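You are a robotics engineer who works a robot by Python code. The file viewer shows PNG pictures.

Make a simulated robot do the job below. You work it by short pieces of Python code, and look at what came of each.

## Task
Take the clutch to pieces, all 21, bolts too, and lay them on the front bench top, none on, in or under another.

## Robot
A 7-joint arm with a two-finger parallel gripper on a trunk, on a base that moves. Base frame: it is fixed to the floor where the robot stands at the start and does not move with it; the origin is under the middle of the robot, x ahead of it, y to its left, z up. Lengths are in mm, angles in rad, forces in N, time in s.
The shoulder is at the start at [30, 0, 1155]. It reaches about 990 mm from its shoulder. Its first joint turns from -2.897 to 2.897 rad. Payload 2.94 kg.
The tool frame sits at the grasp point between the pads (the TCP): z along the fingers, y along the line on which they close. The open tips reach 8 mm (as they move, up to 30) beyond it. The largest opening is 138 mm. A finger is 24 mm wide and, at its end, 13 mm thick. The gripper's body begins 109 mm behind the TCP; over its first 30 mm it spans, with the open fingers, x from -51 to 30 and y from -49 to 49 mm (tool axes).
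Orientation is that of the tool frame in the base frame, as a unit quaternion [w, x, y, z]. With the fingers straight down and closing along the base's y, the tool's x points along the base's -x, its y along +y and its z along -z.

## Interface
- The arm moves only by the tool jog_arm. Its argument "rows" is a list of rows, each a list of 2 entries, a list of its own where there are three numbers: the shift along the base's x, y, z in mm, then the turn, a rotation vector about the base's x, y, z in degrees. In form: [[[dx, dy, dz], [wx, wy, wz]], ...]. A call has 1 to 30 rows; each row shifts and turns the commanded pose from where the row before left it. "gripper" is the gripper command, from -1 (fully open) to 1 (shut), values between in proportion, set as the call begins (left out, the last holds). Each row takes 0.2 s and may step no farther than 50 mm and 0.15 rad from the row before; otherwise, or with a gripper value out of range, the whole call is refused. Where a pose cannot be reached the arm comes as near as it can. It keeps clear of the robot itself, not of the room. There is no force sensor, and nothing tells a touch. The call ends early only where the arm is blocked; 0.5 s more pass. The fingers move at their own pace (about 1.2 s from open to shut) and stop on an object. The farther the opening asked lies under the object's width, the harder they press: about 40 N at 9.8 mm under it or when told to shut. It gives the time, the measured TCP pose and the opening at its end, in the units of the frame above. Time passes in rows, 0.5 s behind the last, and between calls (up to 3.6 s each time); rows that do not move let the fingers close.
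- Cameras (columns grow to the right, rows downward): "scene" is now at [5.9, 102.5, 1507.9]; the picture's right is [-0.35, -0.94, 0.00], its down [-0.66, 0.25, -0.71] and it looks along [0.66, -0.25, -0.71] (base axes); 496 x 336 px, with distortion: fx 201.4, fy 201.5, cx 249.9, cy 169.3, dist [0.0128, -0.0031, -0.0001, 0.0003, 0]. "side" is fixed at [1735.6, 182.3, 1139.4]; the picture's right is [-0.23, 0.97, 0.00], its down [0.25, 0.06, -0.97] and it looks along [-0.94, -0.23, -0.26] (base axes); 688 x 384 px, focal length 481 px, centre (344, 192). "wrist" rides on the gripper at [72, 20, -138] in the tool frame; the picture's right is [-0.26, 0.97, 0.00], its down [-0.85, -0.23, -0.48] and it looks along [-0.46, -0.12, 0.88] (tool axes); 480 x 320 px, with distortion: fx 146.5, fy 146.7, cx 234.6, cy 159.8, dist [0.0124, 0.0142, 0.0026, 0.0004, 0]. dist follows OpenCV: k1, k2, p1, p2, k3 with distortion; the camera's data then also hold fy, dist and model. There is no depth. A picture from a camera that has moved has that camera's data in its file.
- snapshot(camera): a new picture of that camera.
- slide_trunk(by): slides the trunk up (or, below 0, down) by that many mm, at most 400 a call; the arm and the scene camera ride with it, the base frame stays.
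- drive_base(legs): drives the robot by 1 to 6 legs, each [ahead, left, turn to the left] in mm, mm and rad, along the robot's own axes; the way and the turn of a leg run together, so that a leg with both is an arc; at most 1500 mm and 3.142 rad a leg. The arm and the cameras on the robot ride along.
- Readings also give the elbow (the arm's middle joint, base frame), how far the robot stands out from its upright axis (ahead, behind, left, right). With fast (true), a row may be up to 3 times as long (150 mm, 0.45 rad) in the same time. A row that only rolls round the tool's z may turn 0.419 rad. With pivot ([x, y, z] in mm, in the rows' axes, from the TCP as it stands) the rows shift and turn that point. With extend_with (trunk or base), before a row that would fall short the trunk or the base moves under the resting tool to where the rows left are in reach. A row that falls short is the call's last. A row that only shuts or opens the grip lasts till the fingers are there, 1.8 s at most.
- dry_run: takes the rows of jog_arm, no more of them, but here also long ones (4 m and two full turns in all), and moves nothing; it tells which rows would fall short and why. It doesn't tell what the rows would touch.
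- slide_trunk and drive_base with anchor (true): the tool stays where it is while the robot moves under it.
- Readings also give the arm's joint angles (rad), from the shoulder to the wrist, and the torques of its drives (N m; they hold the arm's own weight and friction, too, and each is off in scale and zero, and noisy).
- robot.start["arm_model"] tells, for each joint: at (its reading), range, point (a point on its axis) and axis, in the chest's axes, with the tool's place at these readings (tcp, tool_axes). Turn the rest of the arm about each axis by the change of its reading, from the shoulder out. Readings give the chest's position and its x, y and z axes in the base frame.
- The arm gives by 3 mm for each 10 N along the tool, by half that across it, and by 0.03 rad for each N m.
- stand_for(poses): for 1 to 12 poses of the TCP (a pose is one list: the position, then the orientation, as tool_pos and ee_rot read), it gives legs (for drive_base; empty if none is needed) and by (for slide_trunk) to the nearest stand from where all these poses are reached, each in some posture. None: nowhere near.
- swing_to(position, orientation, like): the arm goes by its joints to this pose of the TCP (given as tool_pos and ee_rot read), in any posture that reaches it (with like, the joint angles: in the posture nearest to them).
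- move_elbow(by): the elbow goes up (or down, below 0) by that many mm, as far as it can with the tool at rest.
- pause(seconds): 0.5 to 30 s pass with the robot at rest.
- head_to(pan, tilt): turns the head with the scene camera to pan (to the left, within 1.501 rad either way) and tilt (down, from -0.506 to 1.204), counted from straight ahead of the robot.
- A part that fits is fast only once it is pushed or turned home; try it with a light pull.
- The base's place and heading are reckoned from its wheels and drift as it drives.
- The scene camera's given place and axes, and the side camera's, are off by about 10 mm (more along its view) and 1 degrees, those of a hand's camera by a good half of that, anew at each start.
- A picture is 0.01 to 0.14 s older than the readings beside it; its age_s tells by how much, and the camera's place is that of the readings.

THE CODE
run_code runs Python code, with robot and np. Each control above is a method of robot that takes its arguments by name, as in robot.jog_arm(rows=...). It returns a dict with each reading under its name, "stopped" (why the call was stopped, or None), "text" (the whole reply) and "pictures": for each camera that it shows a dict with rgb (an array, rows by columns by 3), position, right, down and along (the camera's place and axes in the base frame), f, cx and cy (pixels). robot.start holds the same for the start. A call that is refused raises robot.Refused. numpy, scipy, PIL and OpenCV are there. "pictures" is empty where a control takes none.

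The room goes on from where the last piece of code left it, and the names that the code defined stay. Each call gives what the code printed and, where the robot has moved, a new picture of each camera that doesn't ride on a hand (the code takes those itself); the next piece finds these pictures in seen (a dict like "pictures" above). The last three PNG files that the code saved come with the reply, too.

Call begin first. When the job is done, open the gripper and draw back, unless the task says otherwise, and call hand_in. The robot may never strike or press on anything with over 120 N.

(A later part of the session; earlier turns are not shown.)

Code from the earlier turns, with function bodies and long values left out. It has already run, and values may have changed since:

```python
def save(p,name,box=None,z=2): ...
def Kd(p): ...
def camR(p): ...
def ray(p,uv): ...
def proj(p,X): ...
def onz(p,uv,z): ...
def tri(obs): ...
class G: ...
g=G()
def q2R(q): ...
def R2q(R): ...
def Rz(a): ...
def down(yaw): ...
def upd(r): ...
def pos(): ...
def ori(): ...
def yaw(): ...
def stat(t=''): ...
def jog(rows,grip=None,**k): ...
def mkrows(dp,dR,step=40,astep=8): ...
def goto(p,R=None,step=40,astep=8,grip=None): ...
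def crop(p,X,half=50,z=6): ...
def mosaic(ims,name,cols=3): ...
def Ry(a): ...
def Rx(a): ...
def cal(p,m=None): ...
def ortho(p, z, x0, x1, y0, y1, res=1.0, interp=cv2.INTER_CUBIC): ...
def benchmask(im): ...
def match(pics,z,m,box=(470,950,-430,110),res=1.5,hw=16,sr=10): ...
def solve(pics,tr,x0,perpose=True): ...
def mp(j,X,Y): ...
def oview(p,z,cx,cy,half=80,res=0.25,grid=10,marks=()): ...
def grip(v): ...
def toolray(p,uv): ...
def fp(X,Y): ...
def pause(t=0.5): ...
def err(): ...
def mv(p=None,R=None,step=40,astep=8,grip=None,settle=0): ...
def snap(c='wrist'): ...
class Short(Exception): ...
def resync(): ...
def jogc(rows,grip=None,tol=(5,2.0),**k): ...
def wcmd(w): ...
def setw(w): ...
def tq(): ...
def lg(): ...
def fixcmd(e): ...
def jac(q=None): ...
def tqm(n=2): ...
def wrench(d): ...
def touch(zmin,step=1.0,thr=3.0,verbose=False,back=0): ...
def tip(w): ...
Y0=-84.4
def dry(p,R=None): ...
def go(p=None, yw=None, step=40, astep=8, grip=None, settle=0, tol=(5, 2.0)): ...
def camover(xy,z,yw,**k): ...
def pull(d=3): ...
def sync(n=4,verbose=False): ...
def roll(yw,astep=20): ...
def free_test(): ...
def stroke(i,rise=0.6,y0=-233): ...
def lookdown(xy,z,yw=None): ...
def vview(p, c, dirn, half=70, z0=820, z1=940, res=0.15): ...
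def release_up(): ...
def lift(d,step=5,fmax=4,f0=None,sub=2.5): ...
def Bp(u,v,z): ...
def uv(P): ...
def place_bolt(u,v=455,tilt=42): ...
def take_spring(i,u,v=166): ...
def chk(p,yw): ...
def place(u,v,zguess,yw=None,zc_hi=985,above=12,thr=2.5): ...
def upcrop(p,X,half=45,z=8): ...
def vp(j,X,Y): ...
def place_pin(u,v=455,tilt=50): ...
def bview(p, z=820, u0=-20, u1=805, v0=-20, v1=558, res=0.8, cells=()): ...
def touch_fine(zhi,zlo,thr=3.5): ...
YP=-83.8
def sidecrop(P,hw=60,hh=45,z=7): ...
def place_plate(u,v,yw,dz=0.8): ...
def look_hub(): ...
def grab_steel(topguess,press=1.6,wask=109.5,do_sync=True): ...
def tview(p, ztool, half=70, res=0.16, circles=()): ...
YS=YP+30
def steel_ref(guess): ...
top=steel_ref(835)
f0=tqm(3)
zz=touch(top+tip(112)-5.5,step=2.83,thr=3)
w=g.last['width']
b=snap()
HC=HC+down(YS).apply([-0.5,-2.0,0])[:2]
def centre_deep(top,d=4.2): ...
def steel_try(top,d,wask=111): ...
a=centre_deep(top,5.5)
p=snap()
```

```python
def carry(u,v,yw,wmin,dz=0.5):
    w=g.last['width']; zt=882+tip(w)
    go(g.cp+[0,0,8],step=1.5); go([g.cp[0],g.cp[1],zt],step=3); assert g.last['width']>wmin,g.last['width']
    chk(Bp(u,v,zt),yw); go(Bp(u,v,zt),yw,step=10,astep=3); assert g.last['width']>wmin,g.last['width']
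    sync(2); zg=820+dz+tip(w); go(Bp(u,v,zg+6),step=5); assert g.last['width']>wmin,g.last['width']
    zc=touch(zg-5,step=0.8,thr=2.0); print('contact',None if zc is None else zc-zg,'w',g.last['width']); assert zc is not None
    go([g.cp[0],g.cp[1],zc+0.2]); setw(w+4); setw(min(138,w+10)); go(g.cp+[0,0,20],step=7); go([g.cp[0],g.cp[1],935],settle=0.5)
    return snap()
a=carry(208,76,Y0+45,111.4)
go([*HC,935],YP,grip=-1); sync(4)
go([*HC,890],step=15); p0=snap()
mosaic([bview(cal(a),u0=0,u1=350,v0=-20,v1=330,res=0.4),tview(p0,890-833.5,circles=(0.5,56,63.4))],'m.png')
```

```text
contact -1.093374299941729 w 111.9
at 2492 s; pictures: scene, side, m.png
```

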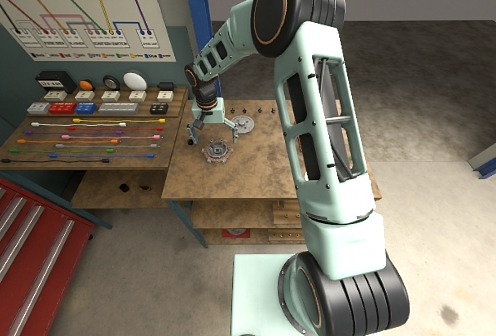

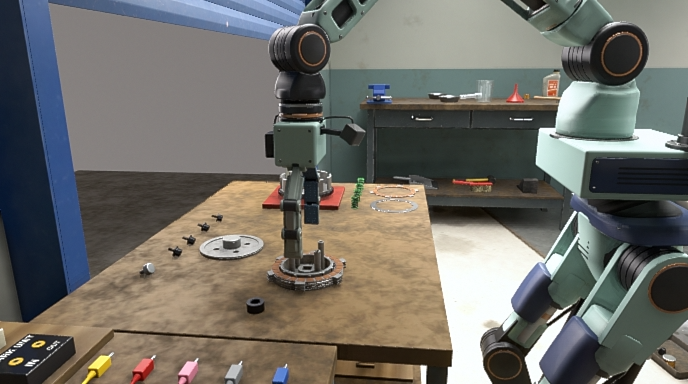

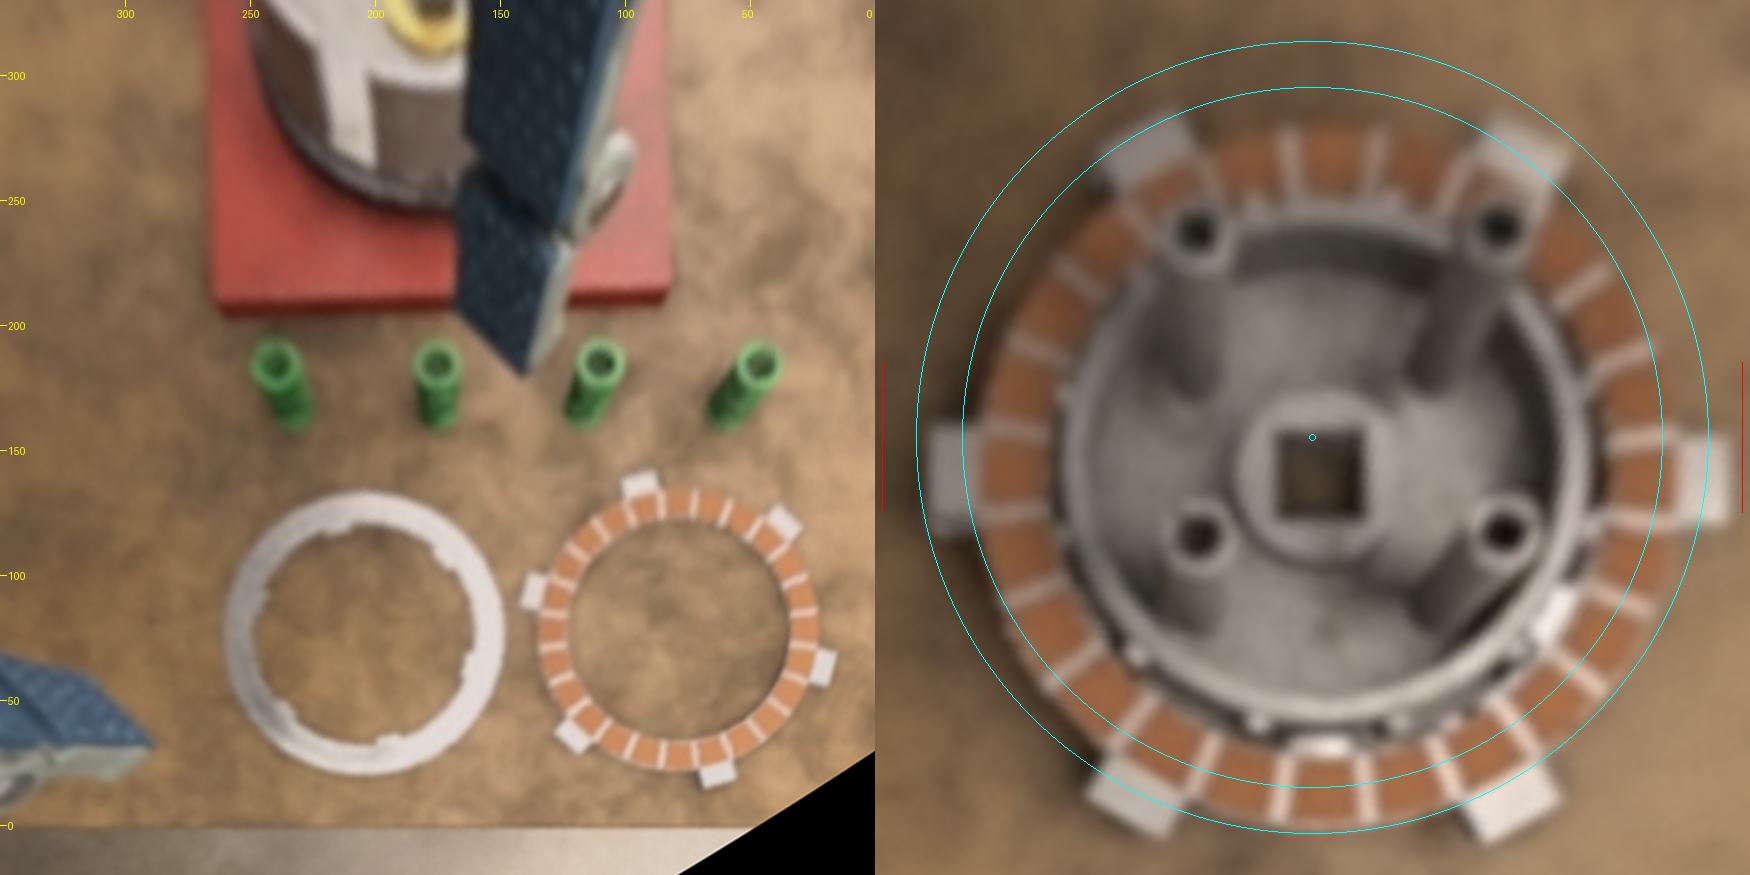

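```python
print(HC,err())
HC=HC+down(YP).apply([6.0,-2.5,0])[:2]; print(HC)
def fric_ref(guess):
    go([*HC,max(895,g.cp[2])],YP,step=15); setw(114); go([*HC,895],step=15); sync(6,True); w=g.last['width']; assert 112<w<116
    zc=touch_fine(guess+3.5+tip(w),guess-4+tip(w)); top=zc-tip(w); go([*HC,zc+2],settle=0.5); print('friction top',top); return top
top=fric_ref(833.6); p=snap()
tview(p,p['cp'][2]-top,circles=(0.5,56,63.4)).save('o.png')
```

```text
[1079.68  -46.9 ] (array([ 0.02, -2.6 , -0.8 ]), array([-0.23, -0.26, -0.04]))
[1076.55  -41.21]
sync [ 0.9  -1.61 -0.67 -0.4  -0.34 -0.01]
  touch [[854.6, 853.9, 853.2, 852.5, 851.8, 851.1], [0.3, -0.0, 0.2, 1.6, 2.6, 4.1], [855.4, 854.6, 853.3, 853.0, 853.0, 852.8]] -> 852.88 moment [ 0.07 -0.17  0.01]
friction top 833.949999999998
at 2516 s; pictures: scene, side, o.png
```

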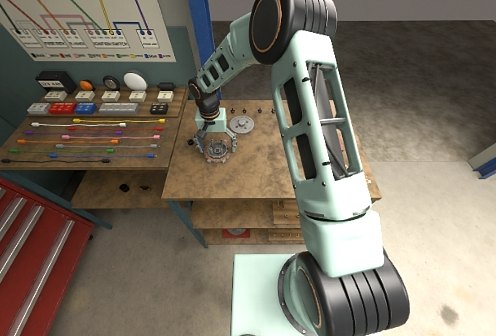

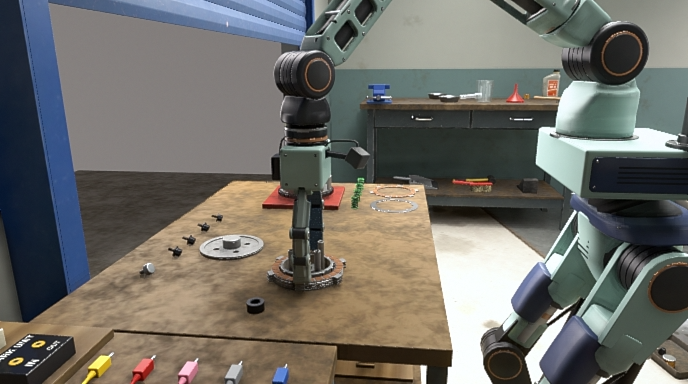

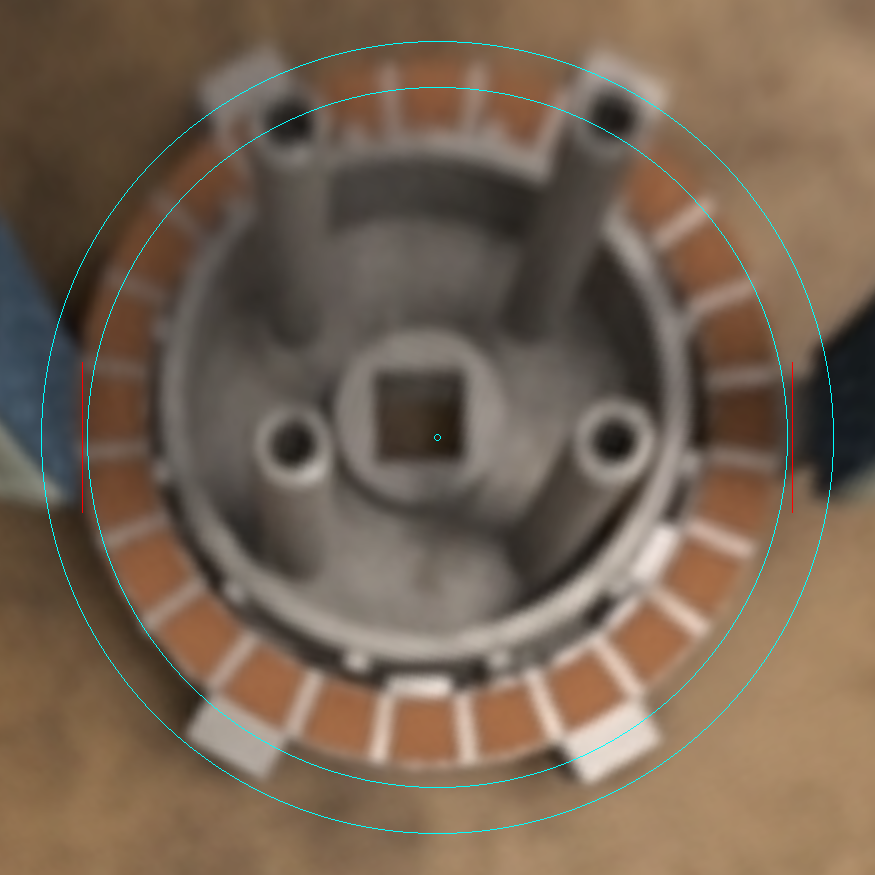

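```python
HC=HC+down(YP).apply([-3.6,1.4,0])[:2]
def fric_try(top,d=2.7,wask=125,deep=5.0):
    go([*HC,g.cp[2]]); setw(136); assert g.last['width']>134
    zt=top+tip(126.8)
    if deep:
        zz=touch(zt-deep,step=(g.cp[2]-zt+deep)/4-0.001,thr=3); assert zz is None
        setw(126); pause(); print('deep',g.last['width']); setw(131)
    go([*HC,zt+1.5],step=3); f0=tqm(3); go([*HC,zt-d],step=1.5); pause()
    setw(wask); pause(); print('d',d,'w',g.last['width'],wrench(tqm()-f0)[:3],err()[0])
    go(g.cp+[0,0,2],step=0.7); go(g.cp+[0,0,7],step=1,settle=0.5); w=g.last['width']; print('   lifted w',w,wrench(tqm()-f0)[:3])
    return w
def show():
    p=snap(); mosaic([sidecrop([*HC,845]),tview(p,tip(p['w'])-1.3,res=140/840).crop((0,110,840,740))],'m.png')
fric_try(top); show()
```

```text
deep 126.9
d 2.7 w 126.7 [-0.21 -0.19  0.03] [-0.23  0.13 -0.99]
   lifted w 126.7 [-0.02 -0.21 -0.13]
at 2534 s; pictures: scene, side, m.png
```

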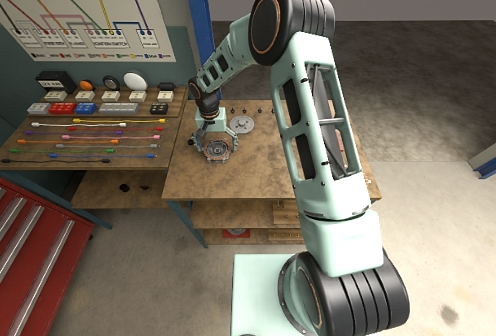

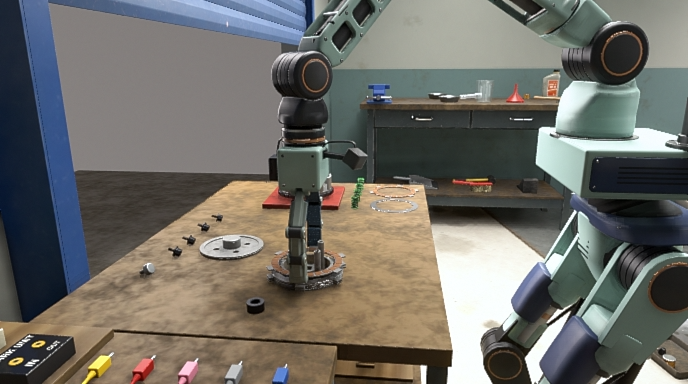

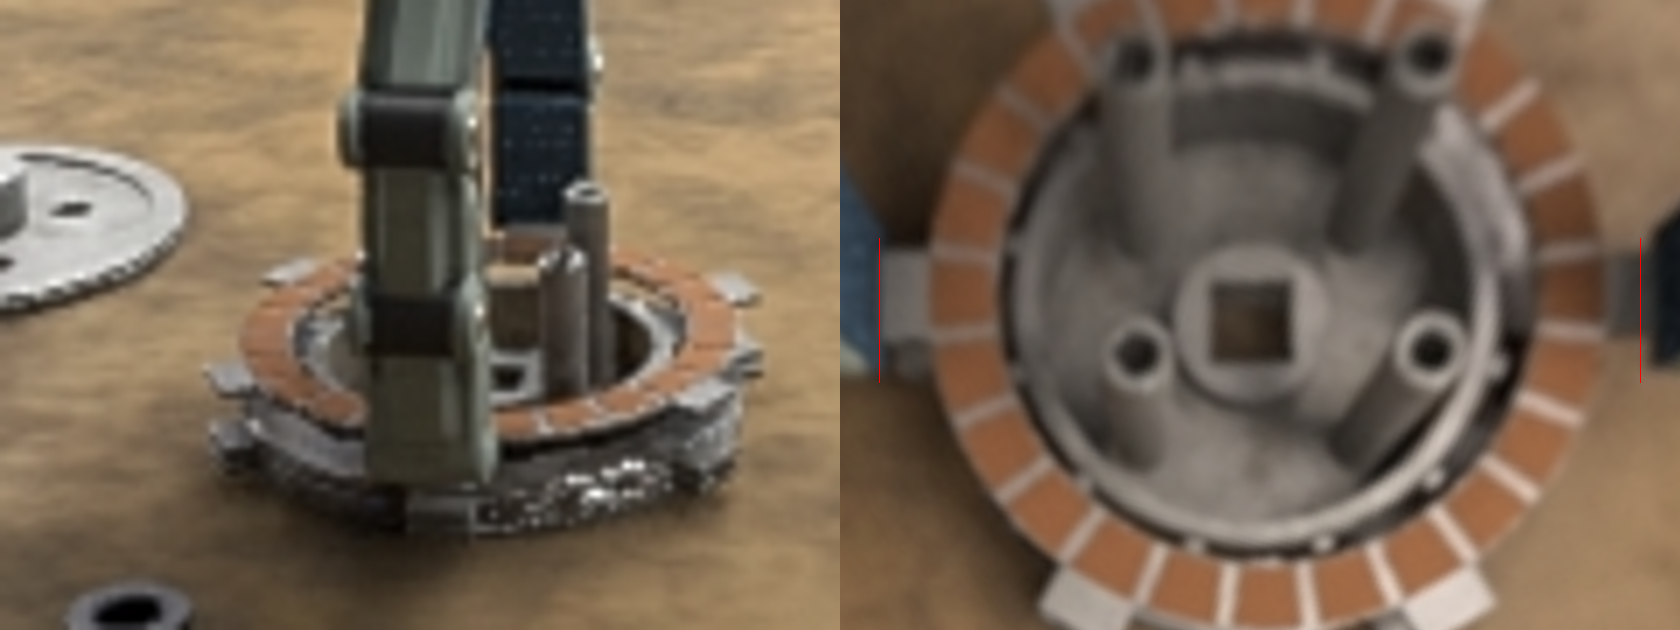

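```python
a=carry(336,78,Y0+45,126.1,dz=0.3)
go([*HC,935],YS,grip=wcmd(100))
top=steel_ref(830.9); setw(124); go([*HC,top+1+tip(124)],settle=0.5); p=snap()
mosaic([bview(cal(a),u0=120,u1=470,v0=-20,v1=330,res=0.4),tview(p,p['cp'][2]-top,circles=(0.5,56,63.4))],'m.png')
```

```text
contact 0.44198453671117477 w 126.7
  touch [[855.4, 854.7, 854.0, 853.3, 852.6, 851.9], [0.2, 0.2, 0.5, 2.4, 2.6, 4.5], [854.3, 854.3, 853.8, 853.6, 853.6, 853.5]] -> 853.81 moment [-0.12 -0.09 -0.  ]
steel top 830.6999999999981
at 2592 s; pictures: scene, side, m.png
```

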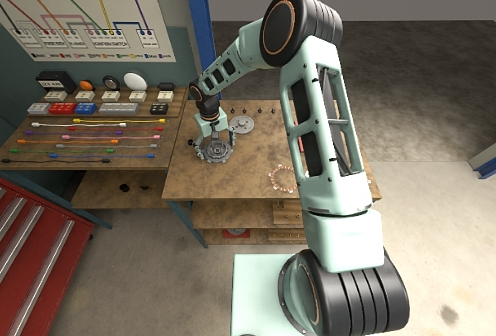

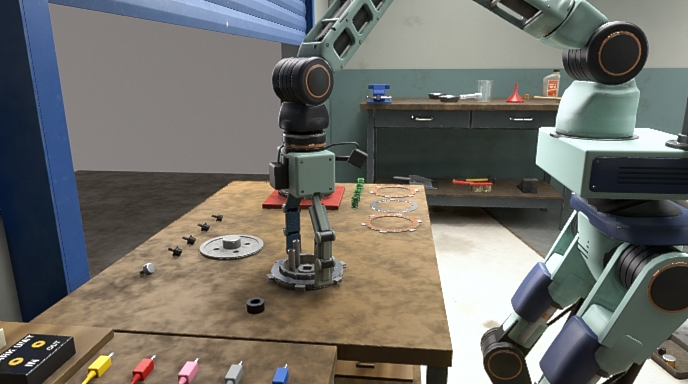

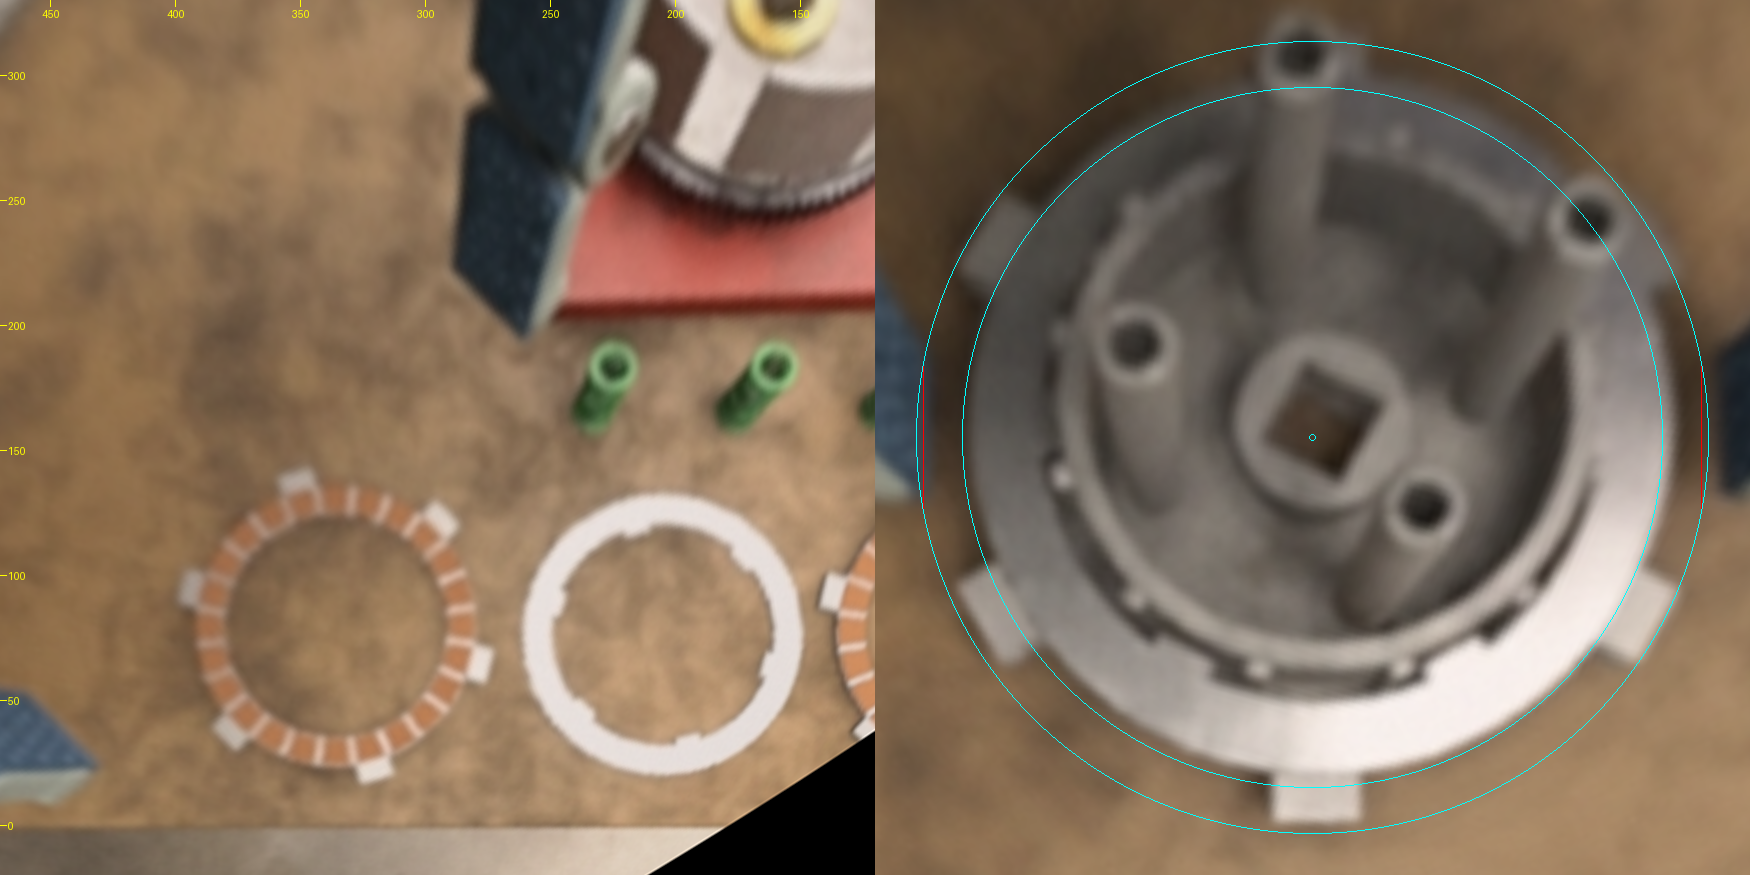

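```python
HC=HC+down(YS).apply([-2.2,0,0])[:2]
for d in (1.6,2.0,2.4,2.9,3.4):
    setw(121); go([*HC,top+tip(112)+3]); centre_deep(top,5.0)
    if steel_try(top,d)>111.45: break
show()
```

```text
deep 112.3 115.5 [ 0.17  0.01 -0.16]
d 1.6 w 110.7 f [-0.46  0.15  2.47] [0.87 0.01 1.04]
   lifted w 110.7 [ 0.18  0.02 -0.22]
deep 112.1 115.6 [ 0.37 -0.69  1.84]
d 2.0 w 112.2 f [-0.39  0.56  0.07] [-0.83  1.01 -0.66]
   lifted w 112.2 [-0.56  0.51 -0.32]
at 2620 s; pictures: scene, side, m.png
```

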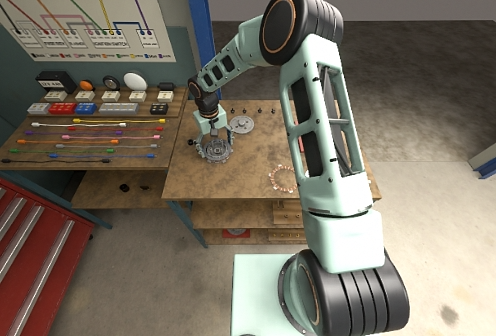

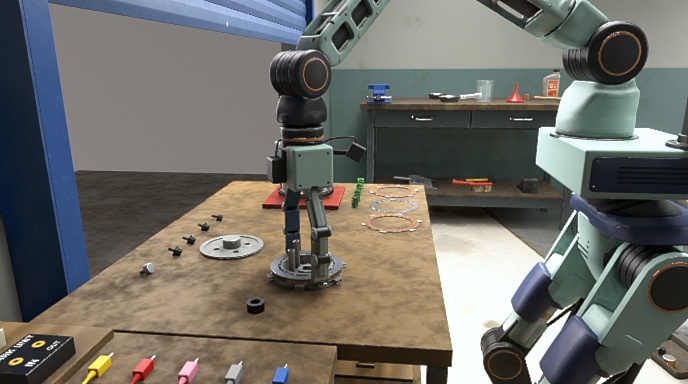

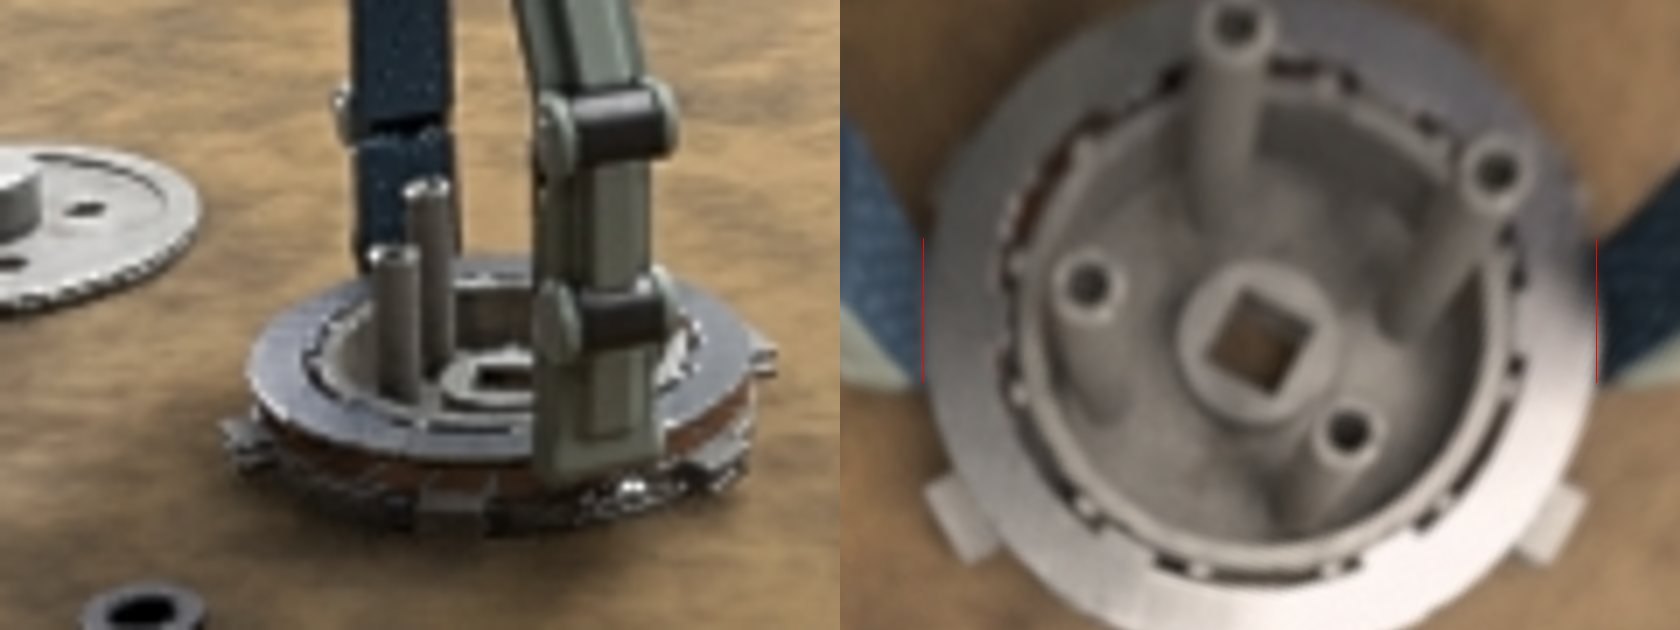

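```python
a=carry(466,76,Y0+45,111.4,dz=-0.3)
go([*HC,935],YP,grip=wcmd(114))
top=fric_ref(829.5); p=snap()
mosaic([bview(cal(a),u0=250,u1=600,v0=-20,v1=330,res=0.4),tview(p,p['cp'][2]-top,circles=(0.5,56,63.4))],'m.png')
```

```text
contact 0.4953443706770031 w 112.2
sync [ 0.14 -0.63  0.22  0.12  0.05  0.14]
  touch [[850.6, 849.9, 849.2, 848.5, 847.8, 847.1], [0.4, 0.1, 0.6, 0.7, 0.9, 4.2], [852.1, 849.6, 850.3, 849.7, 849.7, 849.5]] -> 848.41 moment [-0.16 -0.08 -0.  ]
friction top 829.4499999999989
at 2673 s; pictures: scene, side, m.png
```

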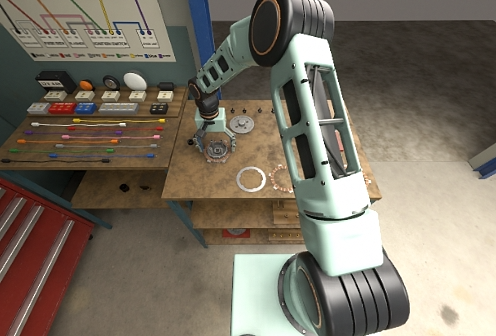

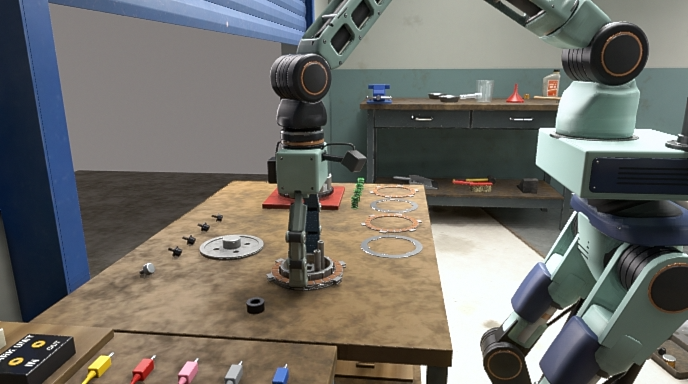

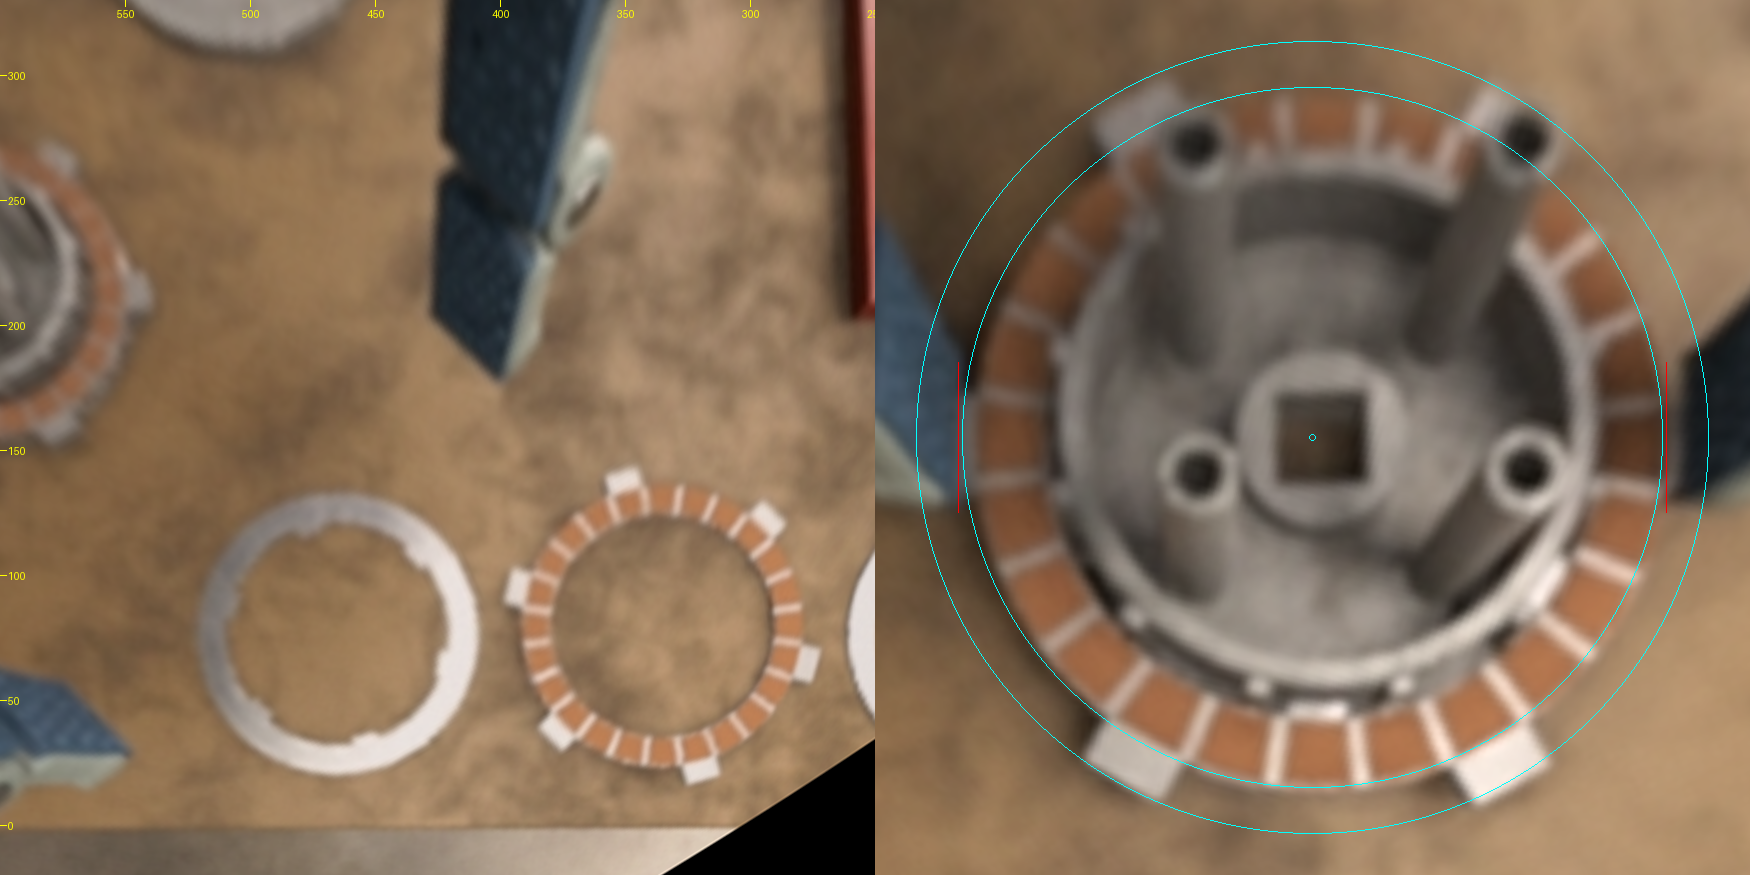

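```python
fric_try(top,deep=4.6); show()
```

```text
deep 127.3
d 2.7 w 127.2 [ 0.1  -0.37 -0.47] [-0.73  1.01 -1.19]
   lifted w 127.2 [-0.2  -0.26 -0.21]
at 2691 s; pictures: scene, side, m.png
```

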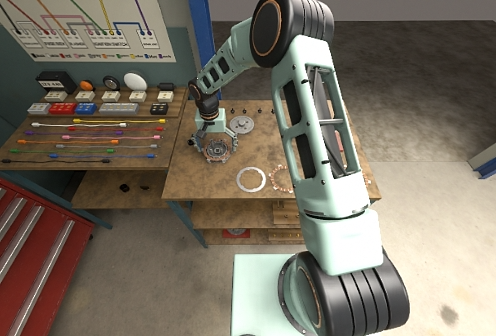

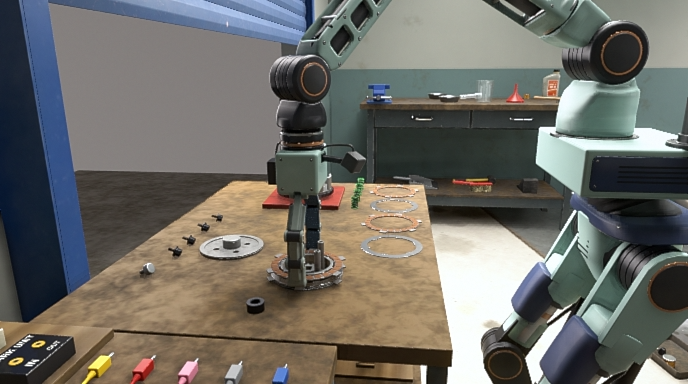

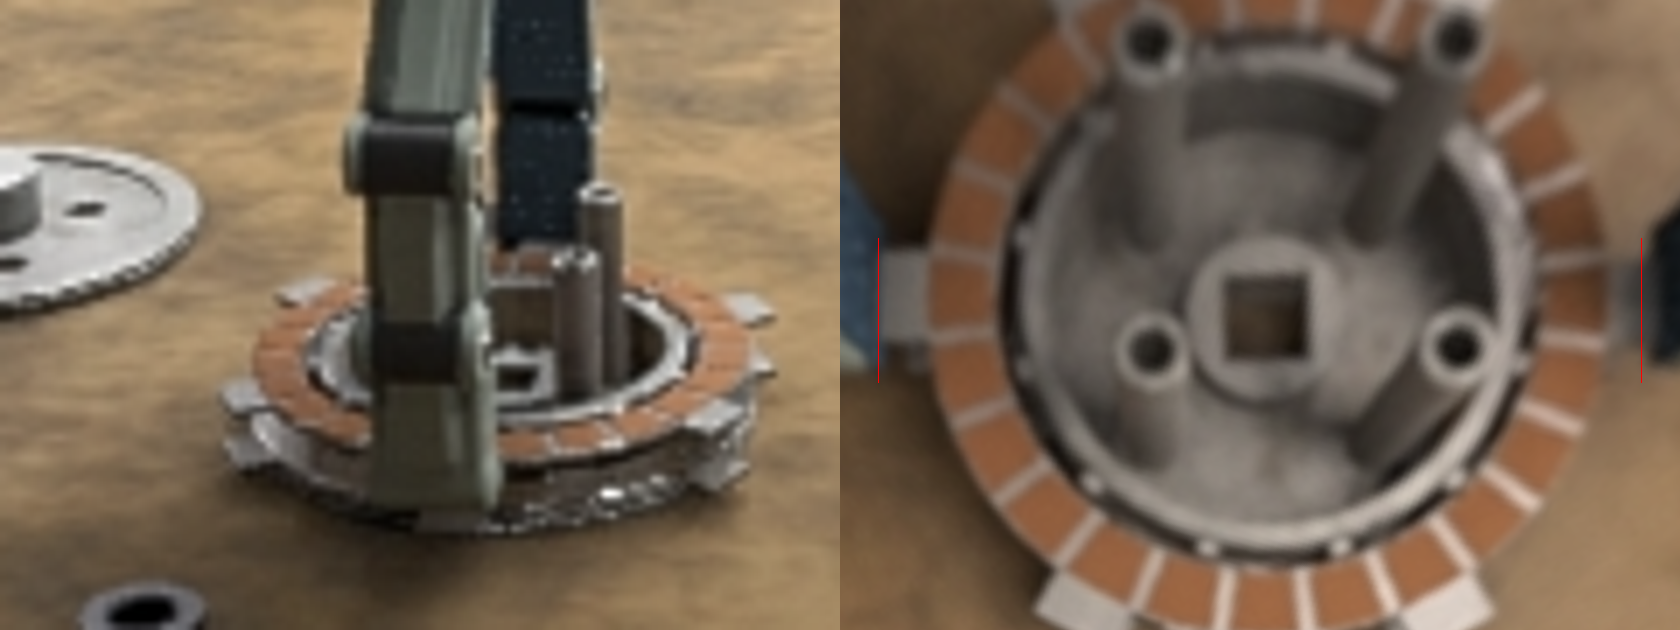

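```python
a=carry(345,213,Y0+45,126.3,dz=0.3)
go([*HC,935],YS,grip=wcmd(100))
top=steel_ref(826.5); setw(124); go([*HC,top+1+tip(124)],settle=0.5); p=snap()
mosaic([bview(cal(a),u0=200,u1=550,v0=20,v1=370,res=0.4),tview(p,p['cp'][2]-top,circles=(0.5,56,63.4))],'m.png')
```

```text
contact -0.7639078366977401 w 127.2
  touch [[852.4, 851.7, 851.0, 850.3, 849.6], [0.5, -0.1, 0.2, 1.2, 4.1], [851.9, 851.8, 851.8, 851.2, 849.8]] -> 850.93 moment [-0.04 -0.04  0.  ]
steel top 827.8499999999984
at 2747 s; pictures: scene, side, m.png
```

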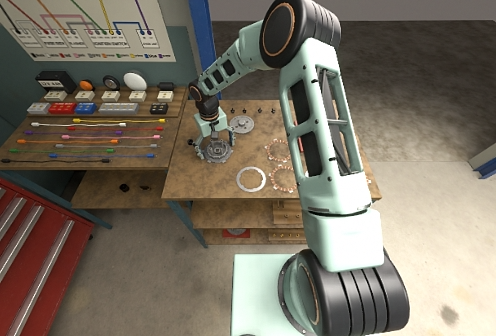

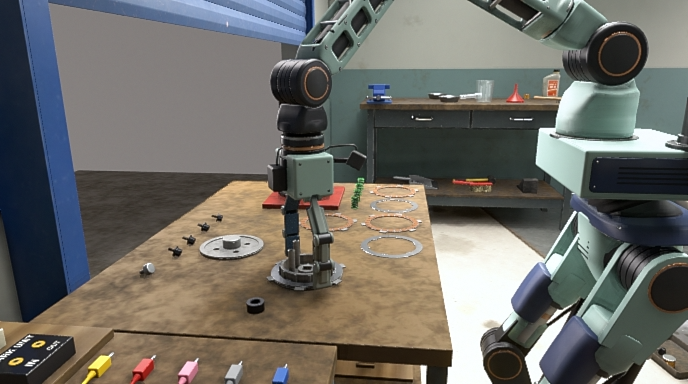

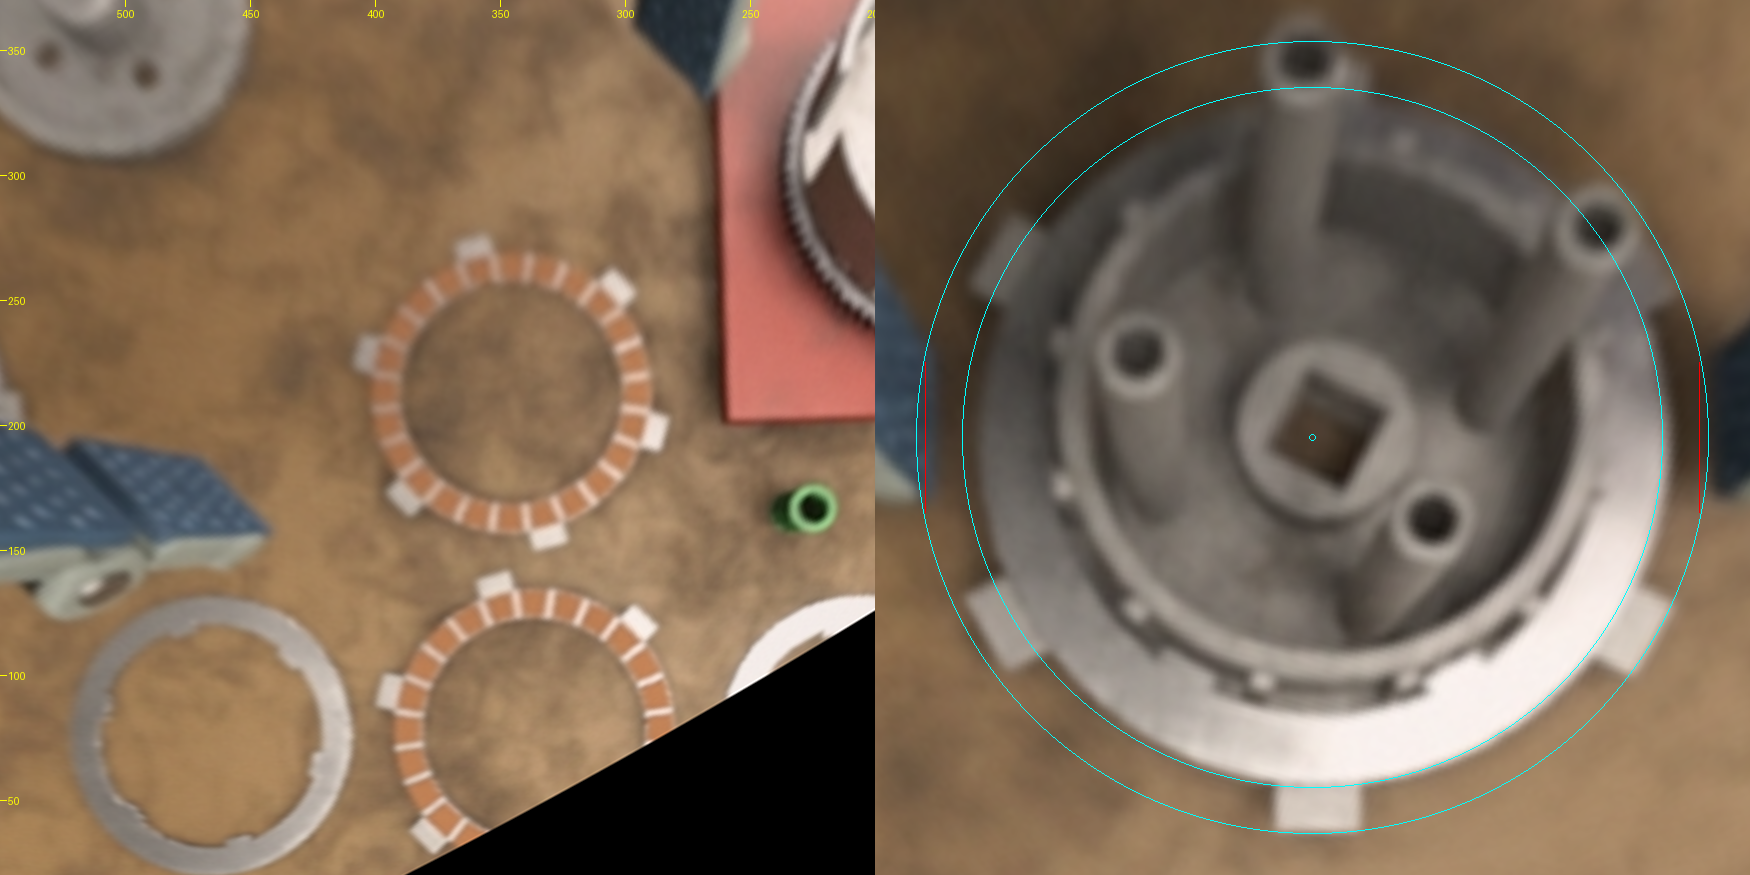

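```python
HC=HC+down(YS).apply([0,-0.6,0])[:2]
for d in (1.6,2.0,2.4,2.9,3.4):
    setw(121); go([*HC,top+tip(112)+3]); centre_deep(top,4.3)
    if steel_try(top,d)>111.45: break
show()
```

```text
deep 112.2 115.8 [ 0.96  1.26 -0.91]
d 1.6 w 111.4 f [ 0.78 -0.91  2.28] [-0.84  0.66  0.09]
   lifted w 110.7 [-0.12  0.06 -0.02]
deep 112.1 115.5 [-0.84 -1.24 -0.41]
d 2.0 w 110.5 f [0.8  0.73 2.61] [0.86 0.46 0.59]
   lifted w 110.5 [ 0.02 -0.04  0.15]
deep 112.2 115.8 [-0.54  0.16 -1.61]
d 2.4 w 112.0 f [-0.06 -0.35 -0.26] [-0.04 -0.44 -1.31]
   lifted w 112.0 [-0.35  0.24 -0.83]
at 2787 s; pictures: scene, side, m.png
```

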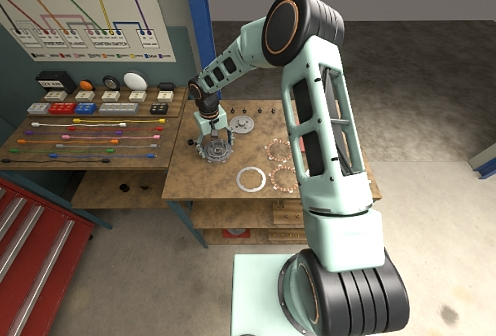

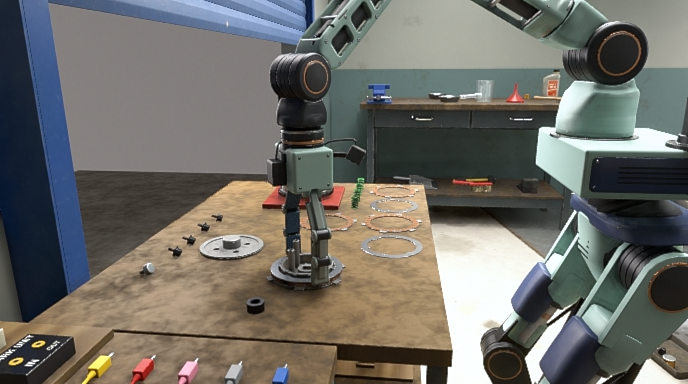

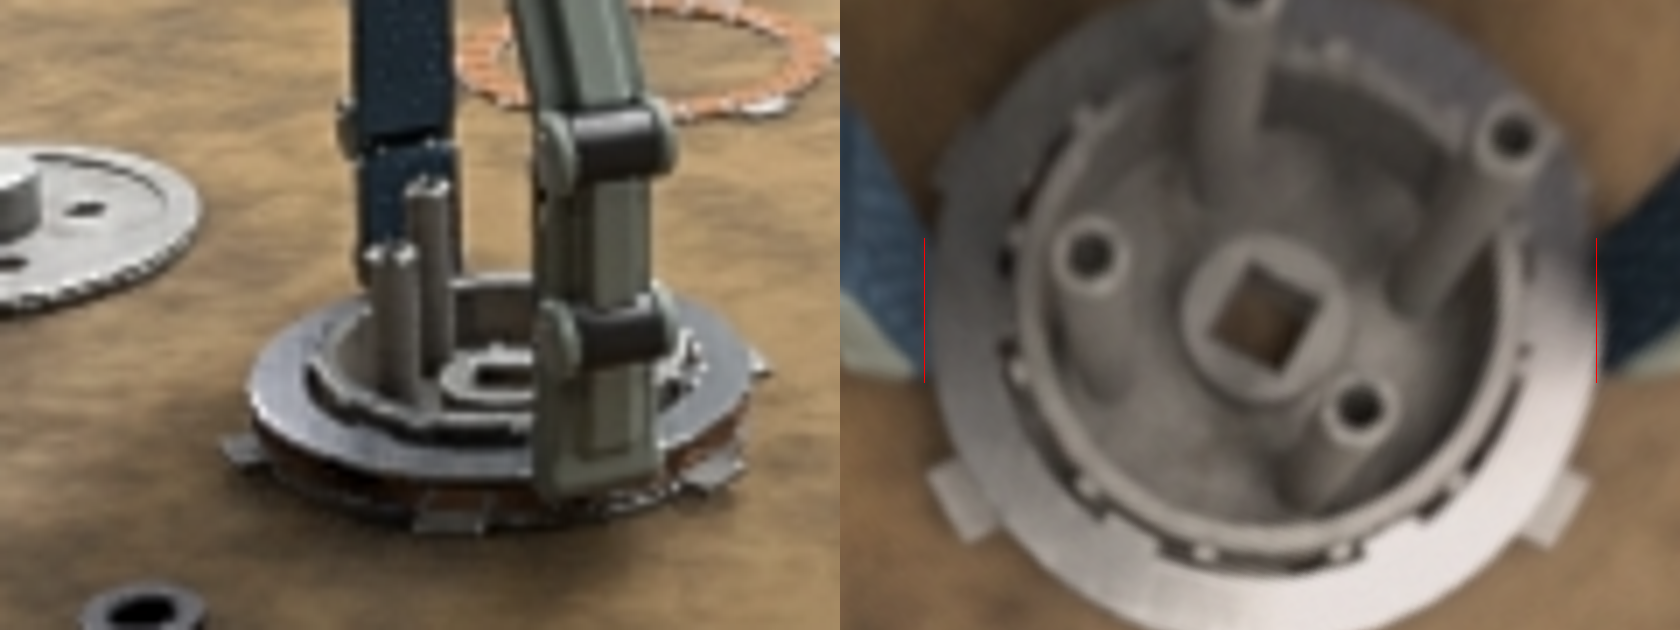

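```python
go(g.cp+[0,0,5],step=0.8)
a=carry(597,72,Y0+45,111.4,dz=-0.3)
go([*HC,935],YP,grip=wcmd(114))
top=fric_ref(825.6); p=snap()
mosaic([bview(cal(a),u0=420,u1=770,v0=-20,v1=330,res=0.4),tview(p,p['cp'][2]-top,circles=(0.5,56,63.4))],'m.png')
```

```text
Traceback (most recent call last):
  File "code76", line 3, in <module>
    a=carry(597,72,Y0+45,111.4,dz=-0.3)
  File "code67", line 5, in carry
    chk(Bp(u,v,zt),yw); go(Bp(u,v,zt),yw,step=10,astep=3); assert g.last['width']>wmin,g.last['width']
                                                                  ^^^^^^^^^^^^^^^^^^^^
AssertionError: 110.6
at 2796 s; pictures: scene, side
```

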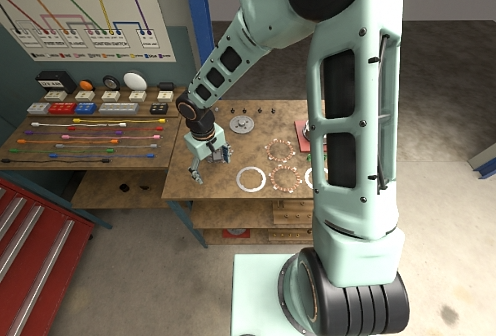

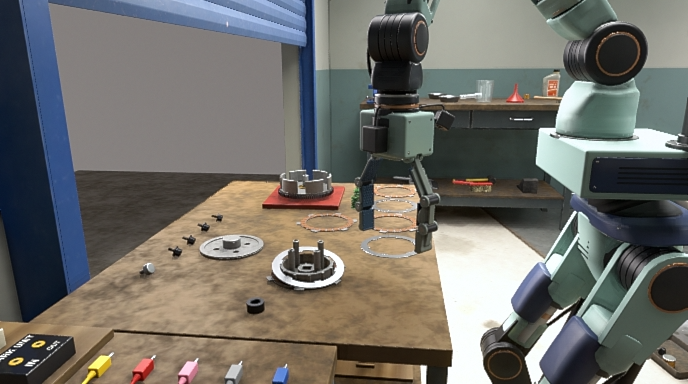

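```python
go([g.cp[0],g.cp[1],935],grip=-1); go([*HC,935],YP); sync(3)
go([*HC,895],step=12,settle=0.5); p=snap(); go([*HC,935]); go([*HC,935],YP-90); go([*HC,900],settle=0.5); p2=snap(); go([*HC,935]); go([*HC,935],YP)
p3=look_hub()
mosaic([upcrop(x_,[*HC,835],55,5) for x_ in (p,p2)]+[oview(cal(p3),833,*HC,half=71.5,res=0.26,marks=[(*HC,.6),(*HC,56)])],'m.png')
sidecrop([*HC,840],55,40,9).save('s.png')
```

```text
at 2815 s; pictures: scene, side, m.png, s.png
```

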